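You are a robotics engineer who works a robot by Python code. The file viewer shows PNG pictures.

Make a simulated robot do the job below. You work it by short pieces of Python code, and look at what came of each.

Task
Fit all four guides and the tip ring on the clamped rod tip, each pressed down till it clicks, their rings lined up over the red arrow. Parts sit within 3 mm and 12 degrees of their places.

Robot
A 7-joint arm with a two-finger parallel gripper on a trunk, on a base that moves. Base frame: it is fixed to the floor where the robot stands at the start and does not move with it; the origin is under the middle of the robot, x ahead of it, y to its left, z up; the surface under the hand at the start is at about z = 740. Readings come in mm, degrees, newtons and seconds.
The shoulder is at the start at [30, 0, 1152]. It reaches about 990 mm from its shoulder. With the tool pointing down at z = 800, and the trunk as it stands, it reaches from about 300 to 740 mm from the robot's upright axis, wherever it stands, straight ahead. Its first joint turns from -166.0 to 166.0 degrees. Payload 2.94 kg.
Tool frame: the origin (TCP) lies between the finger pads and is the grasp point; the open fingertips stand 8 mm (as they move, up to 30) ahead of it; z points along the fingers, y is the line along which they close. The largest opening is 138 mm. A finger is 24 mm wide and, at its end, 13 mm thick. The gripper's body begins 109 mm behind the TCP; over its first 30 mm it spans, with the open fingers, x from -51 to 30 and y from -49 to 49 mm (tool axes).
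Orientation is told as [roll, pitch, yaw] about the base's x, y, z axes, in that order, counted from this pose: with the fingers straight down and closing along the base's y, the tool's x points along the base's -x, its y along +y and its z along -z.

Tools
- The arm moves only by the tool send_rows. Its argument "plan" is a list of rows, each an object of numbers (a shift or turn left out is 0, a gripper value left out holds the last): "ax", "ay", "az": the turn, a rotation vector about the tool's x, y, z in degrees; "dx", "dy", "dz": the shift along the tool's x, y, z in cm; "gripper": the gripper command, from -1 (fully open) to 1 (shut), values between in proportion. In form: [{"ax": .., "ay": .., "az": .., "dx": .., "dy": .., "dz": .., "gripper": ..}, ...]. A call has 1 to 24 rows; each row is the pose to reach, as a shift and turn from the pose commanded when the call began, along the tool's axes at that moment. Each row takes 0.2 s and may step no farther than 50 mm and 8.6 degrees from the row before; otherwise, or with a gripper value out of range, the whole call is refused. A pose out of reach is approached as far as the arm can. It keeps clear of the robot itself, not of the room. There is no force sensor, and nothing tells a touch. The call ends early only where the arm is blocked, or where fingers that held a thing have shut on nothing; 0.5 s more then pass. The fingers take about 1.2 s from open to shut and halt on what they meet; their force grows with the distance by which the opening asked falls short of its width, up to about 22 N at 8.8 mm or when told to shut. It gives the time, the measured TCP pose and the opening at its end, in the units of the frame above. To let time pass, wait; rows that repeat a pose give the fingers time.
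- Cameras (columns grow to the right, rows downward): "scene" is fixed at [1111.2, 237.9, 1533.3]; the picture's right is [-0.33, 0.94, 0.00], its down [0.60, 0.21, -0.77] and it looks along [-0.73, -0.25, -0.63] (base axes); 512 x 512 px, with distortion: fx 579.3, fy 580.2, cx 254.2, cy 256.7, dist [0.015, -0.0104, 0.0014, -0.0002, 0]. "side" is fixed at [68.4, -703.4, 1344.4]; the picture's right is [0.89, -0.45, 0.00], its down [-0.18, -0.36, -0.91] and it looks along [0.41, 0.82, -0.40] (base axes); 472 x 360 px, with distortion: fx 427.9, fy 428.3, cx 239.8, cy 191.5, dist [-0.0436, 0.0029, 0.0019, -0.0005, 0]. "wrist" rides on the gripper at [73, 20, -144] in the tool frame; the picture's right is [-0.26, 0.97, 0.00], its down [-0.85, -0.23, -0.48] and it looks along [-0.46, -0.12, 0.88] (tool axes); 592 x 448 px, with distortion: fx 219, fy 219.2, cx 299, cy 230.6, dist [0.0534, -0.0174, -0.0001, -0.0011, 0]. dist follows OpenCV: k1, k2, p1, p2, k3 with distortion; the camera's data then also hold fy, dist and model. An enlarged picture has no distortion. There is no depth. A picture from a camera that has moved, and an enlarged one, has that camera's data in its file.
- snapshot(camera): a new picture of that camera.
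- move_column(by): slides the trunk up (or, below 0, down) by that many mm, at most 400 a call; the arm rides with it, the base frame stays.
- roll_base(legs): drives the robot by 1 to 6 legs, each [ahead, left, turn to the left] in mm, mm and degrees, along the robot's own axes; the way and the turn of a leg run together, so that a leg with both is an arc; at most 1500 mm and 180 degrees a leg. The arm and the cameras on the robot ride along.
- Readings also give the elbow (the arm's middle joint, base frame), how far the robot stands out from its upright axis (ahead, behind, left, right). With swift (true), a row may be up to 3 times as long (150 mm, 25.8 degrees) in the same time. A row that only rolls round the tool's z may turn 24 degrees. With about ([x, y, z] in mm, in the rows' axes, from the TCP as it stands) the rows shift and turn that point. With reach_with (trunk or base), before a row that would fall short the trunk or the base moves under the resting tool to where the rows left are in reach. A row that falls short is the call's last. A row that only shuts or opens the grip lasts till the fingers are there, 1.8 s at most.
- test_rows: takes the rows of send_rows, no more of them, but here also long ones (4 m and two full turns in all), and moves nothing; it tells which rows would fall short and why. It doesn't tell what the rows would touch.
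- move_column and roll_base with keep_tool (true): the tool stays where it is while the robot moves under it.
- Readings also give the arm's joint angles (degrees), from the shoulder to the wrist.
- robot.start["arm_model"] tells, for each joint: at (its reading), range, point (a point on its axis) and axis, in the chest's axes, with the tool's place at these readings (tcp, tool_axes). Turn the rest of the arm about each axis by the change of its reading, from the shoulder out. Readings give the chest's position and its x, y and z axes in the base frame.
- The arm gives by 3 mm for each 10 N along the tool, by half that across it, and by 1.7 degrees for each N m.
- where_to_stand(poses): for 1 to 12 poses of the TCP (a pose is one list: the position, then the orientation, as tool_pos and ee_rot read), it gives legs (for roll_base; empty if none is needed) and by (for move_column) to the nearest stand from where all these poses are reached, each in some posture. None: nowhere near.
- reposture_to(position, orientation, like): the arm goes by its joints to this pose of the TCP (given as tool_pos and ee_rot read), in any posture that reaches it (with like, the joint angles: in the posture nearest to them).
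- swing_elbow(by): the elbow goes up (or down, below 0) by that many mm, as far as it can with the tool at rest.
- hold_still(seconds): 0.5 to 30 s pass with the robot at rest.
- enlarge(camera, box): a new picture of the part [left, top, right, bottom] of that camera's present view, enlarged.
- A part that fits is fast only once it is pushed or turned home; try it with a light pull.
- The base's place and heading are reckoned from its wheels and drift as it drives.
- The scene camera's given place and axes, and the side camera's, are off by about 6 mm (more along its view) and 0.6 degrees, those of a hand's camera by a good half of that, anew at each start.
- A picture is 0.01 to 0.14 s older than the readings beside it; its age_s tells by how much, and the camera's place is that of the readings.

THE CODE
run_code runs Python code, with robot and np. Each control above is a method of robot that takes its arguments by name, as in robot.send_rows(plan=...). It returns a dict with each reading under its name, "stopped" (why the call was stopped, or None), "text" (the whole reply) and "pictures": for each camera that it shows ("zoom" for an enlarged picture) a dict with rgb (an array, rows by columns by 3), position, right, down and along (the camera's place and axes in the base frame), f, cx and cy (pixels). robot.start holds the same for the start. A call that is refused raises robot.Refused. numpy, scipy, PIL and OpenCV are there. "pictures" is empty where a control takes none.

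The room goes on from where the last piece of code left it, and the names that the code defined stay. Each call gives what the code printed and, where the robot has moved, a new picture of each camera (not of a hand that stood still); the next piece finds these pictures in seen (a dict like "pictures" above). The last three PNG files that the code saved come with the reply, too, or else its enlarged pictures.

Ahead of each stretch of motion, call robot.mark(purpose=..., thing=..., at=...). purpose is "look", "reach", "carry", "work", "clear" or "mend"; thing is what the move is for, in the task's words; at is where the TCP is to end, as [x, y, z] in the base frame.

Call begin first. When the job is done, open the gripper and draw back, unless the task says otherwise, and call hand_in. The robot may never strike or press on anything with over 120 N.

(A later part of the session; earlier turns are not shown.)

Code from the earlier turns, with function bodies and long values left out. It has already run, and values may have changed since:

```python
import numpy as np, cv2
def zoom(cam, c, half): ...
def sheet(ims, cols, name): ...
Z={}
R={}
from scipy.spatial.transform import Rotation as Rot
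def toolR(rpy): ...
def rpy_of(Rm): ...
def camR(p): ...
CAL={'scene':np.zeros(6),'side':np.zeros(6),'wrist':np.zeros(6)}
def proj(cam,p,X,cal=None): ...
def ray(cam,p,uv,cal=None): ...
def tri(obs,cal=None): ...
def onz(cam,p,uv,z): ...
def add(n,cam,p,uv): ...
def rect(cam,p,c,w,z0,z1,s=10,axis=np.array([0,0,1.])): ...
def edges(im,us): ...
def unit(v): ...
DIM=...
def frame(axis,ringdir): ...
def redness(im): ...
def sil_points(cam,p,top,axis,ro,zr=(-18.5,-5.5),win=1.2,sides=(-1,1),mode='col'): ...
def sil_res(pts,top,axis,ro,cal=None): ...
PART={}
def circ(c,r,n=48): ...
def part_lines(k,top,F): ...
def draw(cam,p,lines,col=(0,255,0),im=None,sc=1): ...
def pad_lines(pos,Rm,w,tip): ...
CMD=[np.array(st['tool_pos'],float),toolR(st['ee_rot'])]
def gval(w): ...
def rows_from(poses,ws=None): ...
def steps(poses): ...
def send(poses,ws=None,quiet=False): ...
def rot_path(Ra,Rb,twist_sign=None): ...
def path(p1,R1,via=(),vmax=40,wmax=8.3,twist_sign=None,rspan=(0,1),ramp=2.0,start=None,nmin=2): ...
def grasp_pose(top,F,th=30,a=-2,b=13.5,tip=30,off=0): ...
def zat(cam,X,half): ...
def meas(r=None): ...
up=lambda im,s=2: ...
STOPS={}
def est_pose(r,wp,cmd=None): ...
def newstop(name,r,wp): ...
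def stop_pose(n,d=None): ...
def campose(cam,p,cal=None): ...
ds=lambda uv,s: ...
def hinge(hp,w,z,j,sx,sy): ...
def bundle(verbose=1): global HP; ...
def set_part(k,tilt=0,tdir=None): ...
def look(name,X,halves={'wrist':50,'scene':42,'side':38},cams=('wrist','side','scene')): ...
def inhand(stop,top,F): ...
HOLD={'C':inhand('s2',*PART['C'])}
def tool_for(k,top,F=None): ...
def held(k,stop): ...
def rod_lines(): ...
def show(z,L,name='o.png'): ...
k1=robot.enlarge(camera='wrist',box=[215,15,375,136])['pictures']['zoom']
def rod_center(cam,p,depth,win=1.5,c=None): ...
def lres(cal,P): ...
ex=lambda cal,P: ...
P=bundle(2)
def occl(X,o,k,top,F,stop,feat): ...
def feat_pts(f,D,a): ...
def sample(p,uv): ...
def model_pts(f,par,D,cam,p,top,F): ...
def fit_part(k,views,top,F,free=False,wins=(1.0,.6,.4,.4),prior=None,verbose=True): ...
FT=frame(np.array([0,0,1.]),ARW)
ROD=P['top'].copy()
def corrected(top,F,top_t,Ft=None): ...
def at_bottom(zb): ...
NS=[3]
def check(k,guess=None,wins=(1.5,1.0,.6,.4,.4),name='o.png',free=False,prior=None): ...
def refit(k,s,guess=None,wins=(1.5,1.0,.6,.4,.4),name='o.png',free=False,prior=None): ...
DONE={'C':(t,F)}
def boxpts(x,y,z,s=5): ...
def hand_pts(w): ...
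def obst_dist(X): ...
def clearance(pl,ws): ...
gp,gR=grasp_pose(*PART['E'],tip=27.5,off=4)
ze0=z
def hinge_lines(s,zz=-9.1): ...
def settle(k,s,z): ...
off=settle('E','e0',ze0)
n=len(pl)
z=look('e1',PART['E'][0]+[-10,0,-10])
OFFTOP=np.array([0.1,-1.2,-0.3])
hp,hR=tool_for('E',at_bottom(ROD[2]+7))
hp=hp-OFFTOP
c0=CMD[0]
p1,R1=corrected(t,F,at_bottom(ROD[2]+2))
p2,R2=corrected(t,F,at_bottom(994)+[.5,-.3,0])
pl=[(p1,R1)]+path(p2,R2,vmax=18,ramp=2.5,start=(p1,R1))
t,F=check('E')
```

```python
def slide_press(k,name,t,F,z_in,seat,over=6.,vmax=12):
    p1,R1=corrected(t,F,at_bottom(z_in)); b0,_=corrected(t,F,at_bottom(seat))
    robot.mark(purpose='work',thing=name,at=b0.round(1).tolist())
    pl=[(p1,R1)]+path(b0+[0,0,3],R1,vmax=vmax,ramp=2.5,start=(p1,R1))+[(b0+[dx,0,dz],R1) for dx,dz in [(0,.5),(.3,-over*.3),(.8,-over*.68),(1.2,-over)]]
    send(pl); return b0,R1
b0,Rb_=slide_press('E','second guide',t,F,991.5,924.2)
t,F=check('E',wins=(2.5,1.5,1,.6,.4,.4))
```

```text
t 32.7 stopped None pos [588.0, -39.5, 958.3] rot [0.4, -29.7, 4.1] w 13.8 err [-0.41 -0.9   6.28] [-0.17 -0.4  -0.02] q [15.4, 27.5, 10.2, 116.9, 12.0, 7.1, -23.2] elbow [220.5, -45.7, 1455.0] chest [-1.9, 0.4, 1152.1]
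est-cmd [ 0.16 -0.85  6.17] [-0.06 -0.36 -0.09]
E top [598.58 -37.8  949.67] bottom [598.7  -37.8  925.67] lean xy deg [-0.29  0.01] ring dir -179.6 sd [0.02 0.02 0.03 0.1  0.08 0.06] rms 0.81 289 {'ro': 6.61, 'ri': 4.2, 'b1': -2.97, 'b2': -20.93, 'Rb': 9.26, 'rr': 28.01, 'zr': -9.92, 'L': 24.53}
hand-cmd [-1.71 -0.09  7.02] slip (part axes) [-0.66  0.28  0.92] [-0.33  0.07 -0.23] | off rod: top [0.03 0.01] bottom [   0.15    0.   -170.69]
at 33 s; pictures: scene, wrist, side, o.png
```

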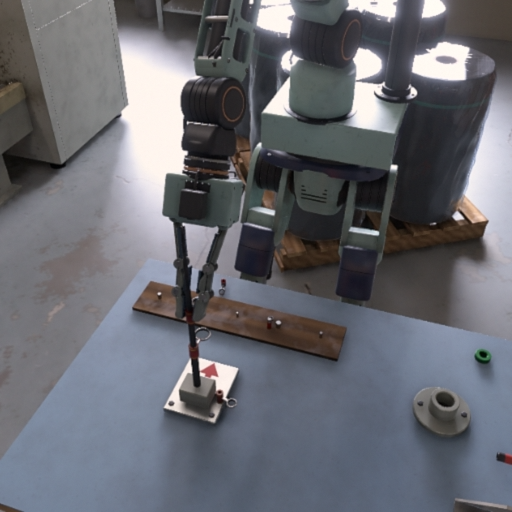

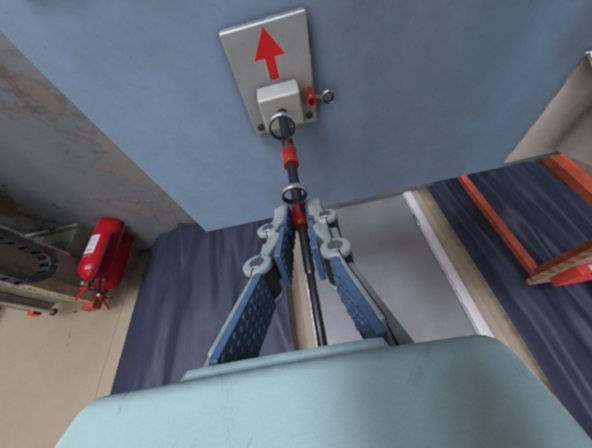

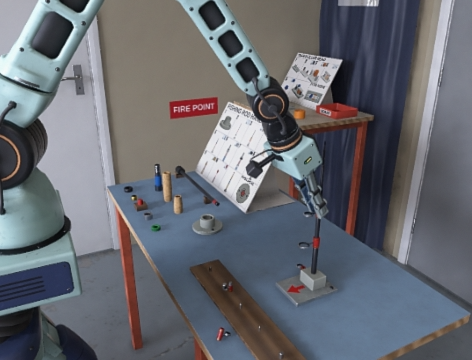

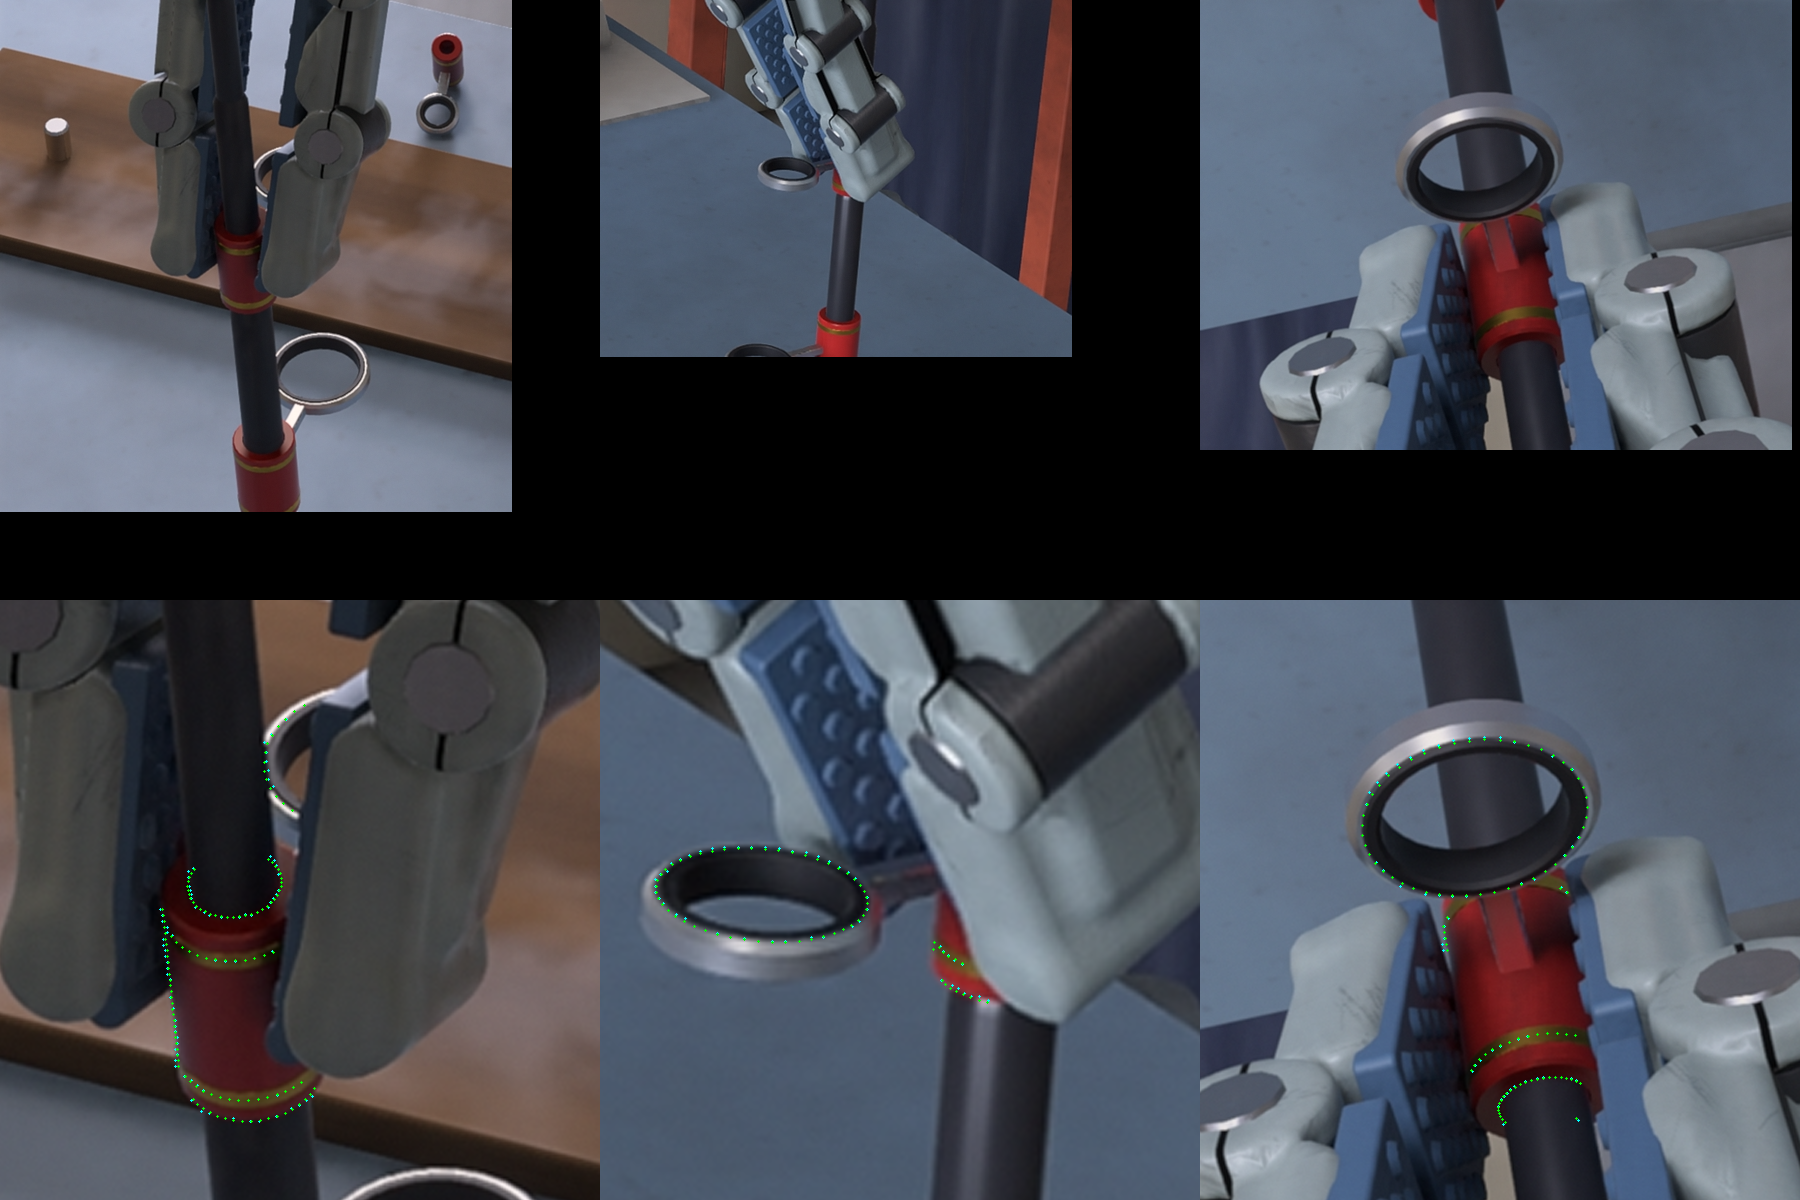

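```python
robot.mark(purpose='work',thing='second guide',at=(b0+[0,0,2.3]).round(1).tolist())
r=send([(b0+[.2,0,-1],Rb_),(b0+[-.3,0,2.3],Rb_)])
t,F=check('E',guess=(t,F),wins=(2,1.5,1,.6,.4,.4))
# shoulder heights from the first pictures
def profile(cam,p,zc_,d0,d1):
    im,us,zs,u=rect(cam,p,[ROD[0],ROD[1],0],d1/2+1.5,zc_-6,zc_+6,s=20)
    g=np.linalg.norm(np.gradient(cv2.GaussianBlur(im.astype(float),(0,0),2),axis=1),axis=2); out=[]
    for i in range(0,len(zs),20):
        w=0
        for s in(-1,1):
            m=np.where((s*us>d0/2-.4)&(s*us<d1/2+.4))[0]; w+=abs(us[m[g[i,m].argmax()]])
        out.append((round(zs[i]),round(w,1)))
    print(cam,out)
for p,zc_,a,b in [(3,851,9.8,12.2),(2,925,7.7,9.8),(1,990,6,7.7),(0,1045,4.4,6),(0,1080,3,4.4)]: profile('side',R['side'][p],zc_,a,b)
```

```text
t 33.3 stopped None pos [588.2, -39.5, 958.4] rot [0.6, -29.4, 4.1] w 13.8 err [ 1.29 -0.9  -1.92] [-0.02 -0.09  0.08] q [15.4, 27.2, 10.1, 116.9, 11.9, 7.7, -23.1] elbow [216.8, -48.0, 1456.7] chest [1.0, -0.0, 1152.6]
est-cmd [ 1.95 -1.04 -1.75] [-0.04 -0.01 -0.02]
E top [598.59 -37.77 949.72] bottom [598.69 -37.82 925.72] lean xy deg [-0.25  0.12] ring dir -179.6 sd [0.02 0.02 0.03 0.11 0.09 0.06] rms 0.86 285 {'ro': 6.62, 'ri': 4.19, 'b1': -2.97, 'b2': -20.94, 'Rb': 9.26, 'rr': 28.03, 'zr': -9.93, 'L': 24.53}
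hand-cmd [-0.24 -0.09 -1.2 ] slip (part axes) [-0.1  -0.    0.05] [ 0.13  0.31 -0.08] | off rod: top [0.04 0.03] bottom [   0.15   -0.02 -170.64]
side [(857, 9.8), (856, 9.7), (855, 9.8), (854, 9.9), (853, 9.8), (852, 9.8), (851, 9.8), (850, 10.8), (849, 11.5), (848, 12.2), (847, 12.2), (846, 12.2)]
side [(931, 7.7), (930, 7.6), (929, 7.8), (928, 7.8), (927, 7.8), (926, 7.8), (925, 8.4), (924, 9.1), (923, 9.7), (922, 9.8), (921, 9.8), (920, 9.8)]
side [(996, 6.3), (995, 5.8), (994, 5.7), (993, 5.8), (992, 5.7), (991, 5.7), (990, 6.6), (989, 7.2), (988, 7.3), (987, 8.0), (986, 8.0), (985, 7.9)]
side [(1051, 4.1), (1050, 4.2), (1049, 4.2), (1048, 4.0), (1047, 4.2), (1046, 4.2), (1045, 4.5), (1044, 4.4), (1043, 4.6), (1042, 4.6), (1041, 4.7), (1040, 4.6)]
side [(1086, 2.5), (1085, 2.5), (1084, 2.6), (1083, 2.9), (1082, 3.0), (1081, 3.0), (1080, 2.7), (1079, 2.9), (1078, 3.2), (1077, 3.4), (1076, 3.3), (1075, 3.3)]
at 33 s; pictures: scene, wrist, side, o.png
```

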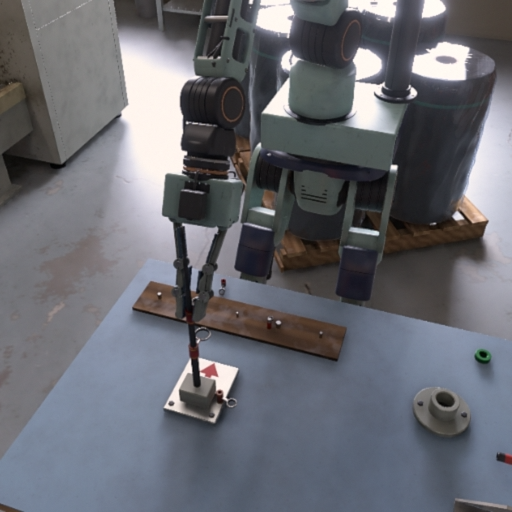

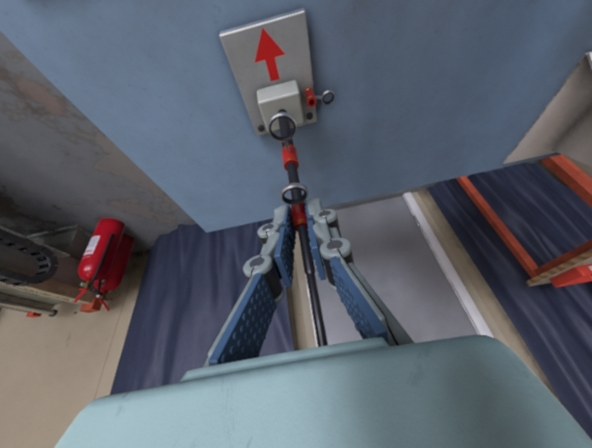

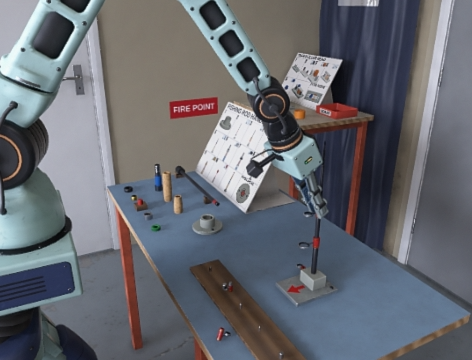

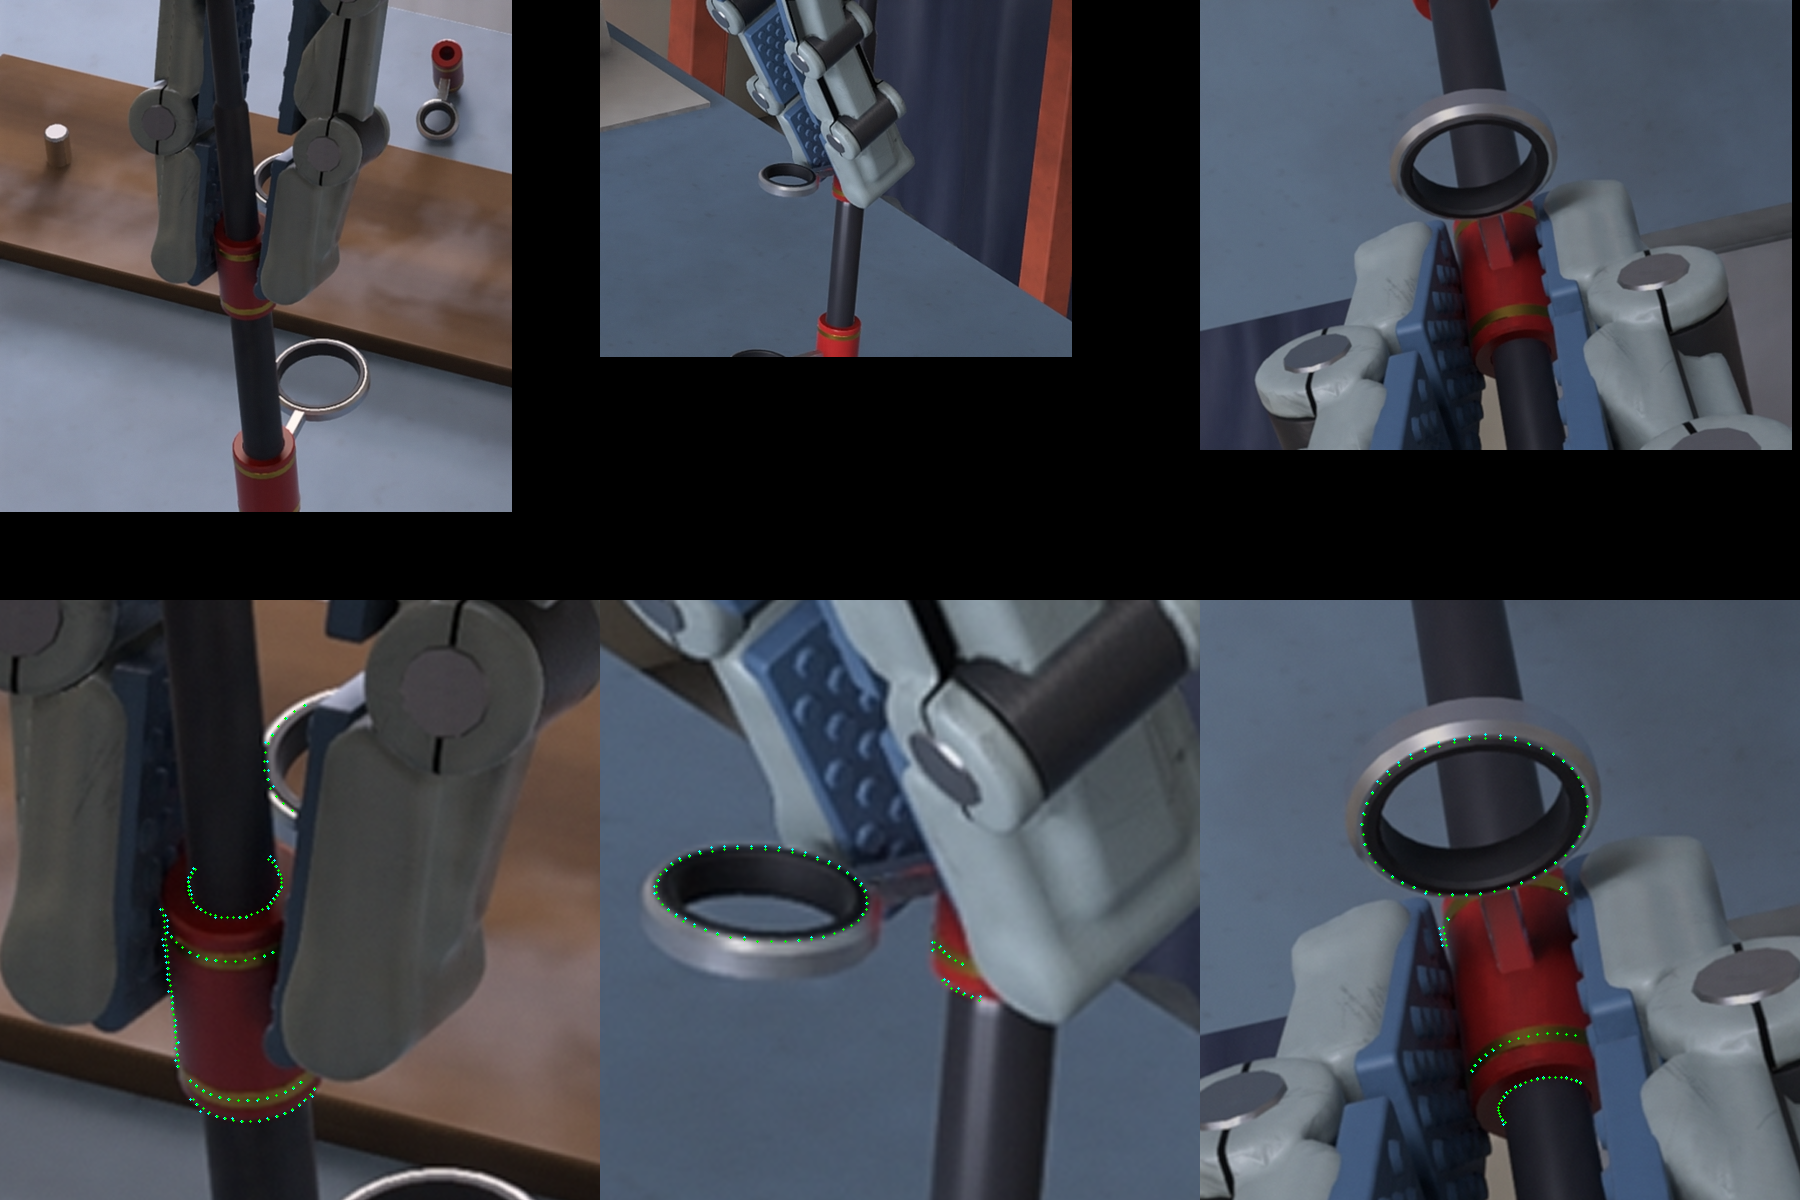

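```python
DONE['E']=(t,F); NEUT=(b0+[-.3,0,.6],Rb_)
for k in 'DAB': DIM[k].update(b1=-2.96,b2=-20.95,Rb=DIM[k]['R']-1.3,zr=-9.95,L=24.5)
set_part('D')
kd=zat('wrist',P['Dt']+[0,-12,-10],42); kd['stop']='s%d'%NS[0]
tD,FD,ims=fit_part('D',[('scene',Z['D','scene'],None),('wrist',Z['D','wrist'],None),('wrist',k1,None)],*PART['D'],free=True)
PART['D']=(tD,frame(np.array([0,0,1.]),FD[:,0]))
def block_lines():
    c=np.array([[-18,-25],[18,-25],[18,25],[-18,25],[-18,-25.]])
    return [np.c_[c,np.zeros(5)]@FT.T+[ROD[0],ROD[1],zz] for zz in(751,781)]
L=block_lines()
sheet([draw('scene',Z['D','scene'],L),draw('side',R['side'][4],L),draw('wrist',kd,L)]+[draw(c,ze0[c],pad_lines(*stop_pose('e0'),32.8,28)) for c in CAL]+ims,3,'o.png')
def margins(th,off,a,b,w=19,tip=28.5):
    p,Rm=grasp_pose(*PART['D'],th=th,a=a,b=b,tip=tip,off=off)
    ring=np.vstack([circ([DIM['D']['rr'],0,zz],8.3,60) for zz in(-10,-14)])@PART['D'][1].T+PART['D'][0]
    q=(ring-p)@Rm; m1=np.linalg.norm(np.clip(np.c_[abs(q[:,0])-12,5.7-abs(q[:,1]),q[:,2]-tip],0,None),axis=1).min()
    X=np.array([[x,y,zz] for x,zz in [(x,tip) for x in np.arange(-12,12.1,2)]+[(-12,tip-s) for s in(3,6,9)] for y in (-w/2-13,-w/2-7,-w/2,w/2,w/2+7,w/2+13)])@Rm.T+p
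    q=(X-[ROD[0],ROD[1],766])@FT; m2=np.linalg.norm(np.clip(abs(q)-[18,25,15],0,None),axis=1).min()
    return m1,m2,b-a*np.tan(np.radians(th))
for th in(20,25,30,35,40,45,50,55):
    best=(0,)
    for off in(0,4,7,10,14):
        for a in np.arange(-5,6,.5):
            for b in np.arange(4,16,.5):
                m=margins(th,off,a,b)
                if m[0]>=1.3 and m[1]>=2: best=max(best,(round(m[2],1),off,a,b,round(m[0],1),round(m[1],1)))
    print(th,best)
```

```text
D top [596.66  -0.03 774.95] bottom [596.73  -0.02 750.95] lean xy deg [-0.16 -0.01] ring dir 76.3 sd [0.02 0.02 0.04 0.09 0.09 0.06] rms 0.71 556 {'ro': 5.73, 'ri': 3.25, 'b1': -2.95, 'b2': -20.88, 'Rb': 7.21, 'rr': 22.93, 'zr': -10.13, 'L': 24.61}
20 (6.1, 14, 1.0, 6.5, 1.4, 2.4)
25 (6.8, 14, 0.5, 7.0, 1.5, 2.3)
30 (7.5, 14, 0.0, 7.5, 1.3, 2.3)
35 (7.4, 14, -0.5, 7.0, 1.6, 2.3)
40 (7.8, 14, -1.0, 7.0, 1.4, 2.5)
45 (9.0, 14, -2.0, 7.0, 1.4, 2.2)
50 (9.0, 14, -2.5, 6.0, 1.6, 2.5)
55 (10.5, 14, -3.5, 5.5, 1.7, 2.3)
at 33 s; pictures: o.png
```

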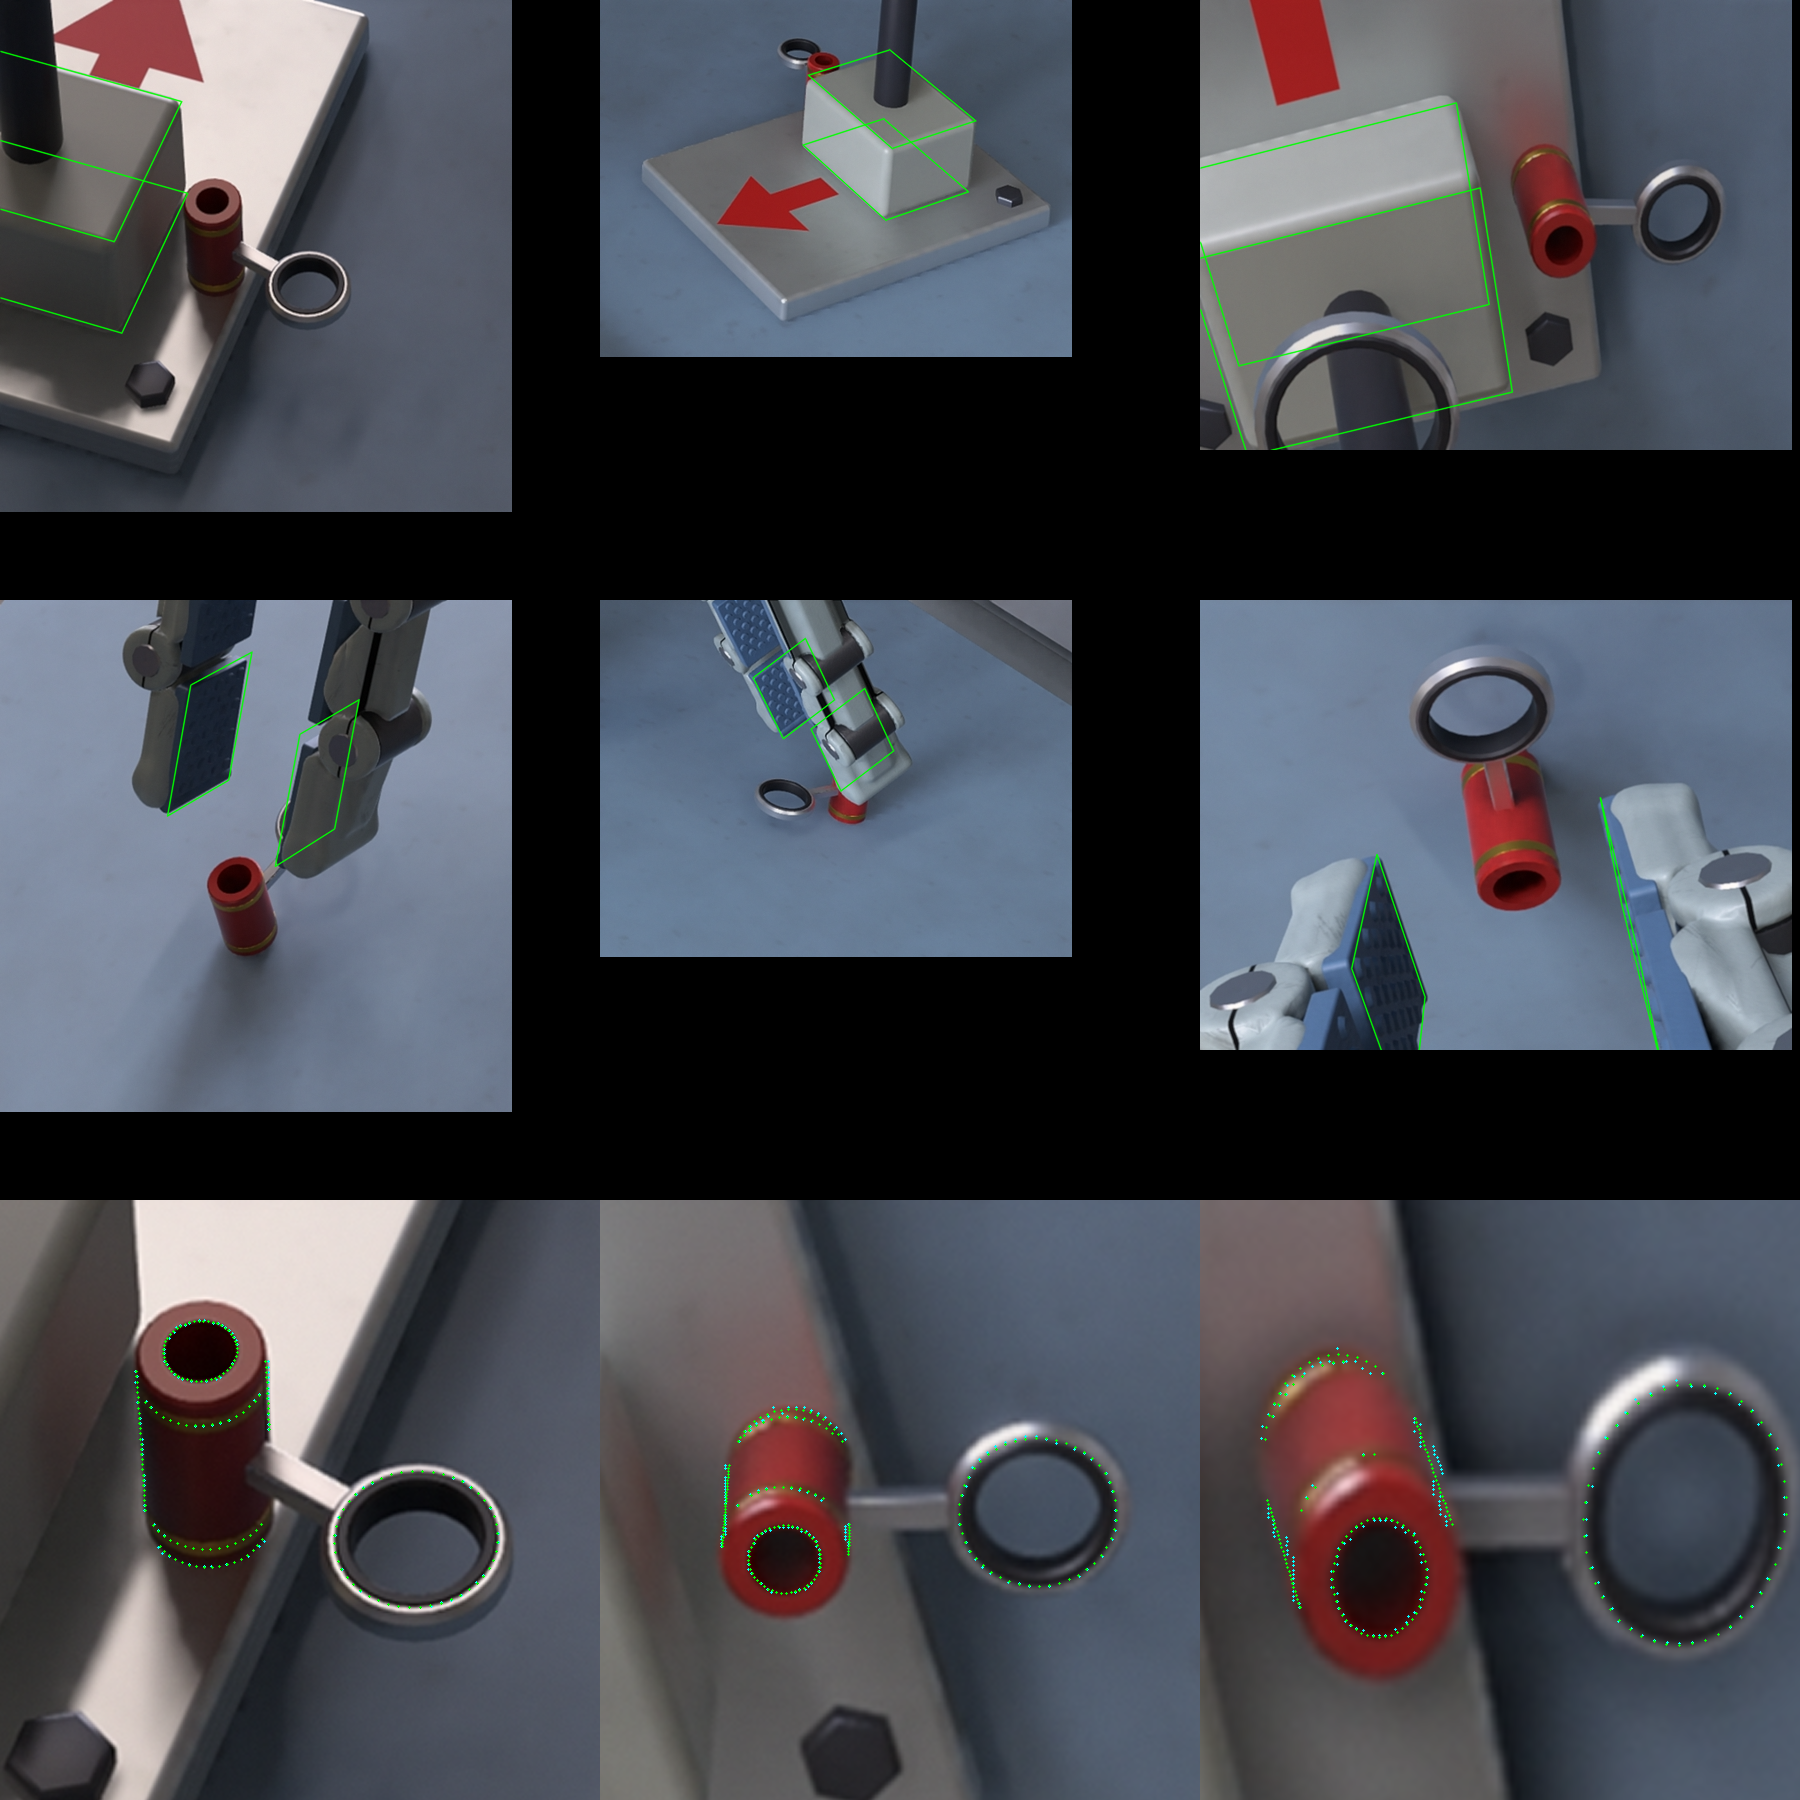

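```python
print(margins(48,14,-2.4,6.8,tip=28))
gp,gR=grasp_pose(*PART['D'],th=48,a=-2.4,b=6.8,tip=28,off=14); pre=gp-20*gR[:,2]
c0=NEUT[0]
pl=path(pre,gR,via=[c0+[-60,-3,50],c0+[-65,100,30],pre-85*gR[:,2]],vmax=35,ramp=2.5,rspan=(.16,.93),start=NEUT)
ws=[32 if i<5 else max(20,32-3*(i-4)) for i in range(len(pl))]
clearance(pl,ws); print(robot.test_rows(plan=rows_from(pl+[(gp,gR)]))['text'])
```

```text
(1.3162016921389839, 2.2496949222907503, 9.465470035590062)
1 [580. -39. 965.] [  1. -29.   4.] (6.8, 'fing', 'ringE')
2 [562. -37. 979.] [  1. -29.   4.] (6.0, 'fing', 'ringE')
3 [539. -26. 995.] [  1. -29.   2.] (15.3, 'fing', 'ringE')
4 [ 527.   -7. 1000.] [ -0. -27.  -5.] (34.4, 'fing', 'ringE')
5 [524.  15. 998.] [ -1. -26. -12.] (43.0, 'fing', 'ringE')
6 [526.  35. 989.] [ -3. -26. -19.] (46.6, 'fing', 'ringE')
7 [532.  52. 975.] [ -4. -26. -27.] (51.3, 'fing', 'ringE')
8 [540.  65. 958.] [ -6. -27. -34.] (57.1, 'fing', 'ringE')
9 [550.  73. 940.] [ -7. -28. -41.] (64.3, 'fing', 'ringE')
10 [560.  79. 921.] [ -8. -30. -48.] (71.9, 'fing', 'ringE')
11 [570.  83. 901.] [ -8. -33. -55.] (75.9, 'fing', 'ringC')
12 [579.  82. 880.] [ -8. -36. -63.] (72.5, 'fing', 'ringC')
13 [587.  76. 860.] [ -6. -40. -71.] (69.8, 'fing', 'ringC')
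14 [592.  67. 840.] [ -4. -43. -79.] (68.3, 'fing', 'ringC')
15 [595.  54. 822.] [ -1. -47. -88.] (48.6, 'fing', 'block')
16 [596.  40. 807.] [  0. -48. -90.] (28.7, 'fing', 'block')
17 [596.  33. 800.] [  0. -48. -90.] (19.6, 'fing', 'block')
every row is in reach
at 33 s; pictures: scene, wrist, side
```

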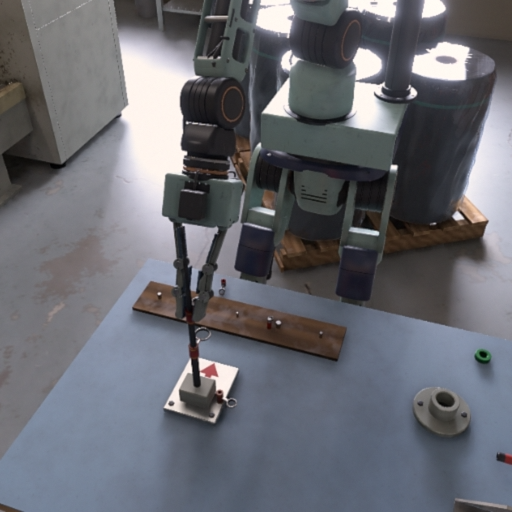

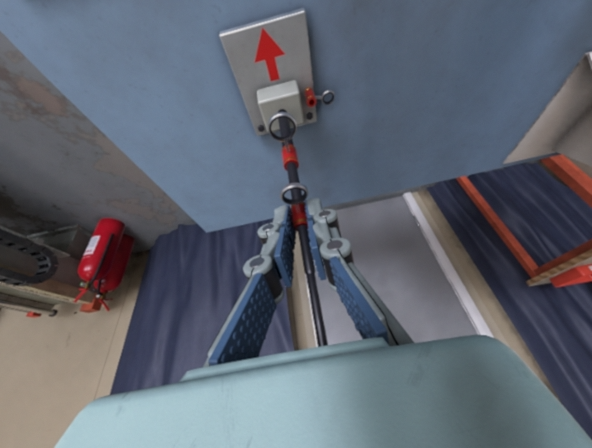

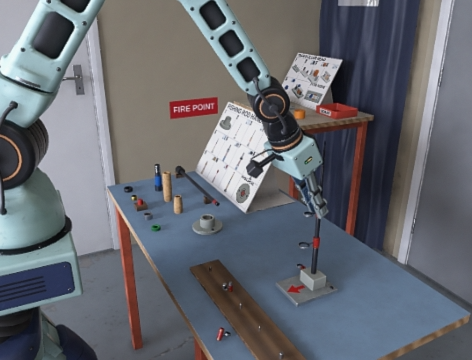

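```python
robot.mark(purpose='clear',thing='second guide',at=NEUT[0].round(1).tolist())
r=send([NEUT,NEUT],[None,32])
robot.mark(purpose='reach',thing='third guide',at=gp.round(1).tolist())
r=send(pl,ws)
z=look('d0',PART['D'][0]+[0,10,-3]); zd0=z
off=settle('D','d0',z)
show(z,part_lines('D',*PART['D'])+hinge_lines('d0')+pad_lines(*stop_pose('d0'),r['width']+.6,28))
```

```text
t 34.0 stopped None pos [587.0, -39.8, 958.1] rot [0.6, -29.5, 4.1] w 31.7 err [ 0.09 -1.2  -0.52] [-0.01 -0.19  0.08] q [15.6, 27.2, 10.3, 117.1, 12.0, 7.6, -23.2] elbow [216.9, -48.6, 1458.1] chest [0.5, -0.0, 1152.9]
t 38.0 stopped None pos [597.0, 34.9, 800.0] rot [0.0, -47.7, -89.6] w 20.0 err [ 0.54  1.65 -0.27] [0.3  0.   0.05] q [-46.2, 83.5, -46.8, 65.1, 5.9, 62.4, 113.1] elbow [296.3, 245.0, 1169.2] chest [0.5, -0.0, 1152.7]
est-cmd [0.89 1.31 0.6 ] [ 0.31 -0.    0.02]
D top [596.84   0.23 774.18] bottom [596.76   0.27 750.18] lean xy deg [ 0.19 -0.08] ring dir 76.0 sd [0.02 0.05 0.02 0.11 0.11 0.09] rms 0.78 168 {'ro': 5.74, 'ri': 3.26, 'b1': -2.96, 'b2': -20.88, 'Rb': 7.25, 'rr': 22.92, 'zr': -10.12, 'L': 24.61}
hand-cmd [0.75 1.04 1.37]
at 38 s; pictures: scene, wrist, side, o.png
```

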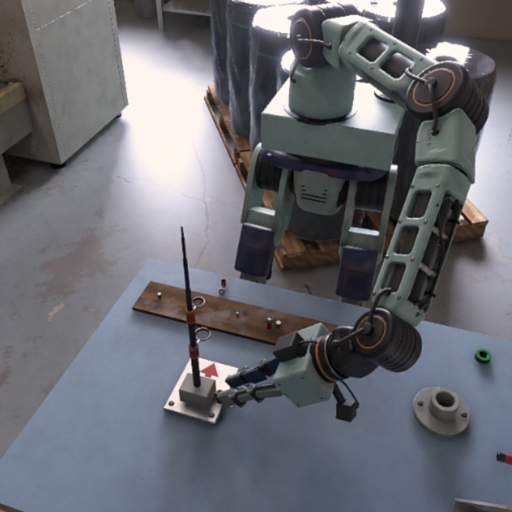

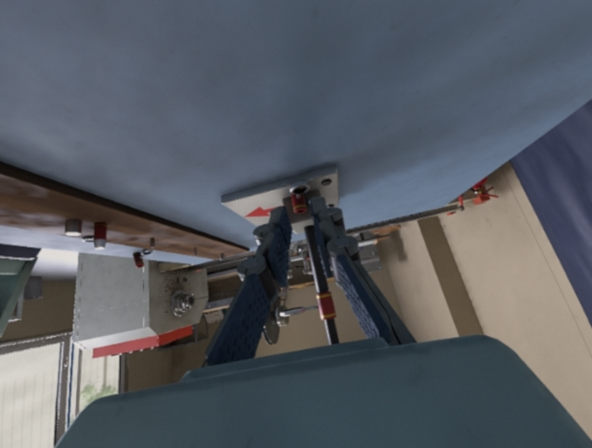

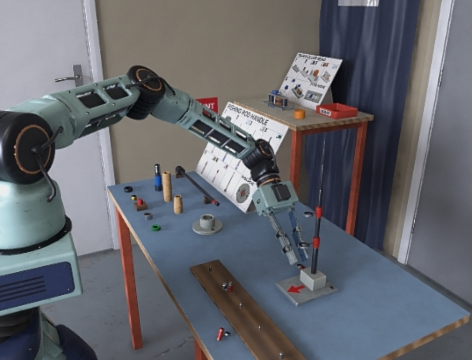

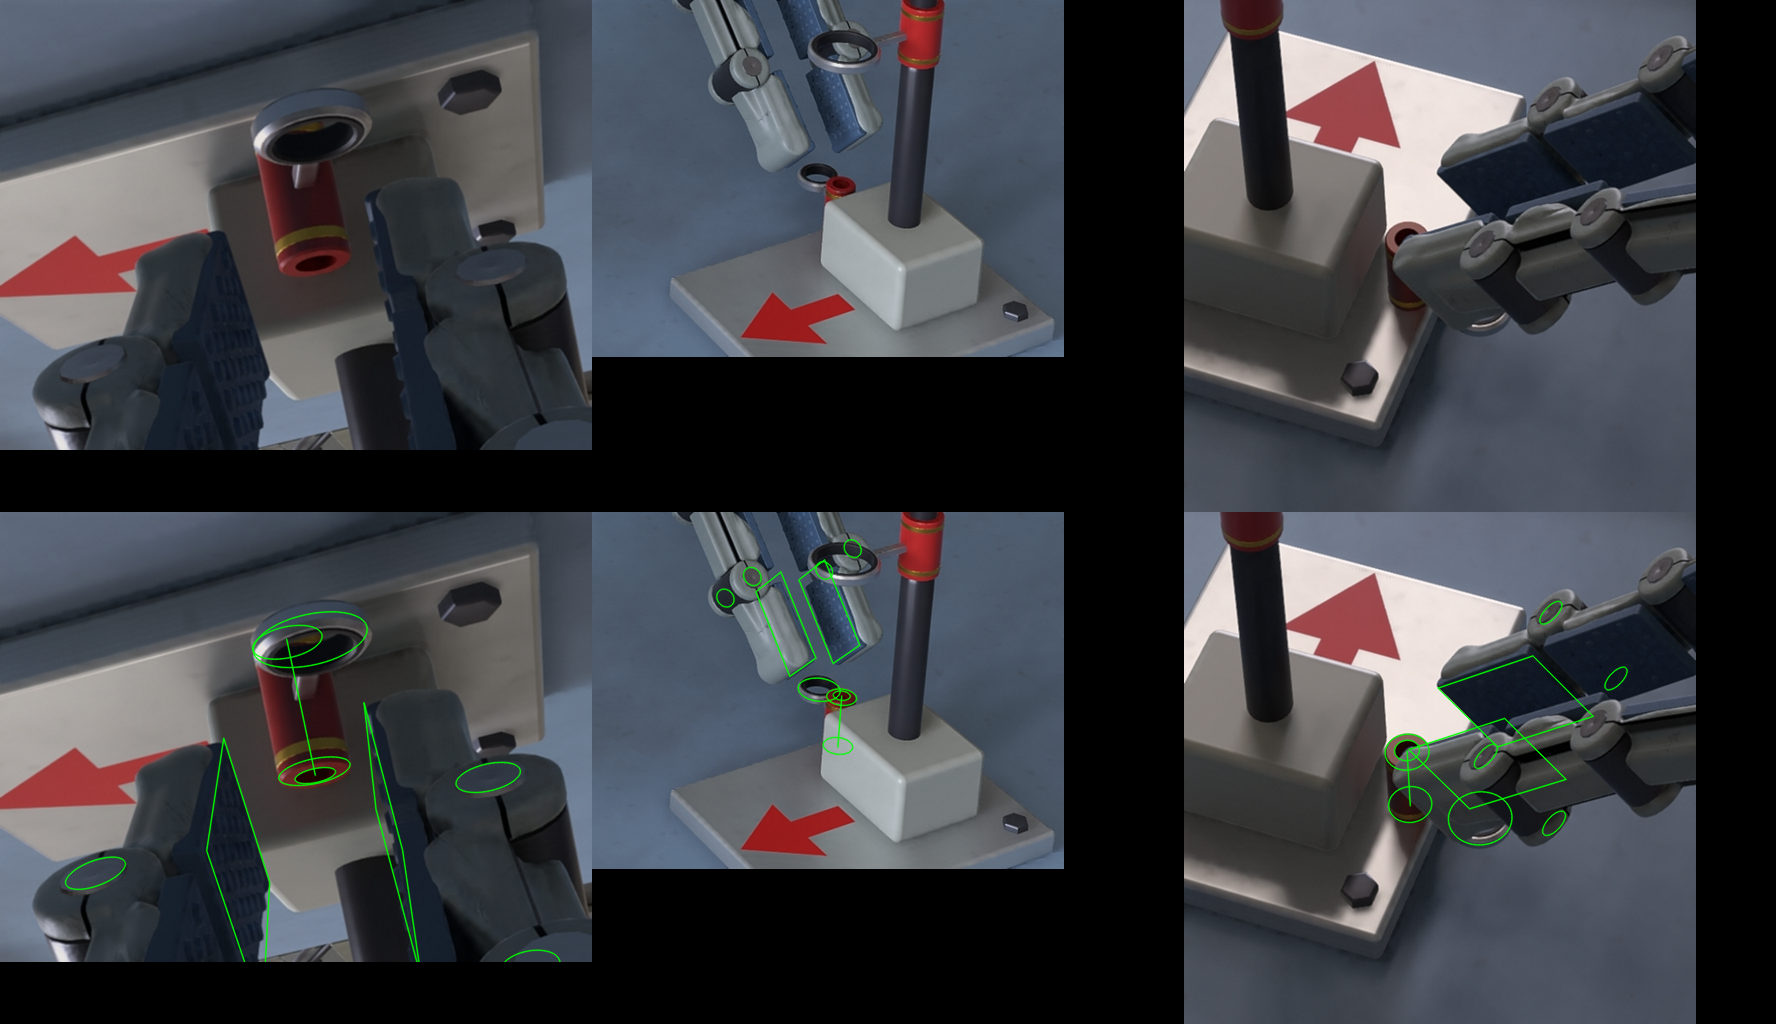

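```python
pl=path(gp-off+.3*gR[:,2],gR,vmax=8); n=len(pl)
r=send(pl+[pl[-1],pl[-1]],[None]*(n+1)+[0])
z=look('d1',PART['D'][0]+[0,10,-8]); settle('D','d1',z)
HOLD['D']=inhand('d1',*PART['D']); print(HOLD['D'])
show(z,part_lines('D',*PART['D'])+hinge_lines('d1',-10))
OFFTOP=np.array([0.5,-0.7,-0.4])
hp,hR=tool_for('D',at_bottom(ROD[2]+7)); hp=hp-OFFTOP; c0=CMD[0]
pl=path(hp,hR,via=[c0+[0,40,90],c0+[-15,40,320],hp+[-5,35,45]],vmax=42,ramp=2.5,rspan=(.05,.97))
clearance(pl,[12]*len(pl)); print(robot.test_rows(plan=rows_from(pl))['text'])
```

```text
t 40.0 stopped None pos [596.5, 17.4, 786.0] rot [-0.1, -47.7, -89.5] w 11.5 err [0.7  0.28 0.68] [0.3  0.07 0.08] q [-45.1, 84.8, -46.5, 65.8, 6.0, 60.0, 112.9] elbow [302.0, 237.7, 1162.0] chest [0.5, -0.0, 1152.7]
est-cmd [ 1.2  -0.51  0.04] [0.33 0.05 0.03]
D top [597.18   0.14 774.23] bottom [597.13   0.24 750.23] lean xy deg [ 0.12 -0.24] ring dir 75.8 sd [0.04 0.05 0.02 0.11 0.18 0.15] rms 0.92 111 {'ro': 5.74, 'ri': 3.27, 'b1': -2.97, 'b2': -20.88, 'Rb': 7.24, 'rr': 22.93, 'zr': -10.13, 'L': 24.61}
hand-cmd [ 0.7  -0.73  0.77]
(array([-2.82837322,  0.05600481, 19.63316586]), array([[ 0.65310926,  0.16383622, -0.73932807],
       [ 0.2424649 , -0.97015985, -0.00079972],
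       [-0.71739743, -0.1787388 , -0.67334491]]))
1 [596.  21. 795.] [  0. -48. -90.] (2.4, 'fing', 'block')
2 [596.  30. 817.] [ -1. -47. -86.] (13.7, 'fing', 'block')
3 [595.  39. 845.] [ -3. -44. -78.] (35.4, 'fing', 'block')
4 [594.  46. 874.] [ -3. -41. -71.] (39.8, 'fing', 'ringC')
5 [593.  51. 904.] [ -3. -38. -63.] (43.2, 'fing', 'ringC')
6 [592.  54. 933.] [ -3. -36. -56.] (52.6, 'fing', 'rod')
7 [590.  57. 963.] [ -2. -35. -49.] (52.1, 'fing', 'ringE')
8 [588.  57. 992.] [ -1. -34. -42.] (56.8, 'fing', 'ringE')
9 [ 586.   56. 1022.] [  0. -34. -35.] (58.5, 'fing', 'rod')
10 [ 584.   54. 1052.] [  1. -35. -28.] (59.0, 'fing', 'rod')
11 [ 583.   50. 1081.] [  2. -36. -20.] (55.5, 'fing', 'rod')
12 [ 581.   43. 1110.] [  3. -38. -13.] (52.1, 'fing', 'rod')
13 [ 579.   31. 1137.] [  3. -40.  -6.] (48.5, 'fing', 'rod')
14 [ 579.   11. 1158.] [  3. -43.   2.] (42.4, 'fing', 'rod')
15 [ 580.  -18. 1160.] [  1. -46.  10.] (33.2, 'fing', 'rod')
16 [ 581.  -34. 1147.] [ -0. -48.  15.] (21.4, 'fing', 'rod')
17 [ 582.  -41. 1139.] [ -0. -48.  15.] (14.2, 'fing', 'rod')
every row is in reach
at 40 s; pictures: scene, wrist, side, o.png
```

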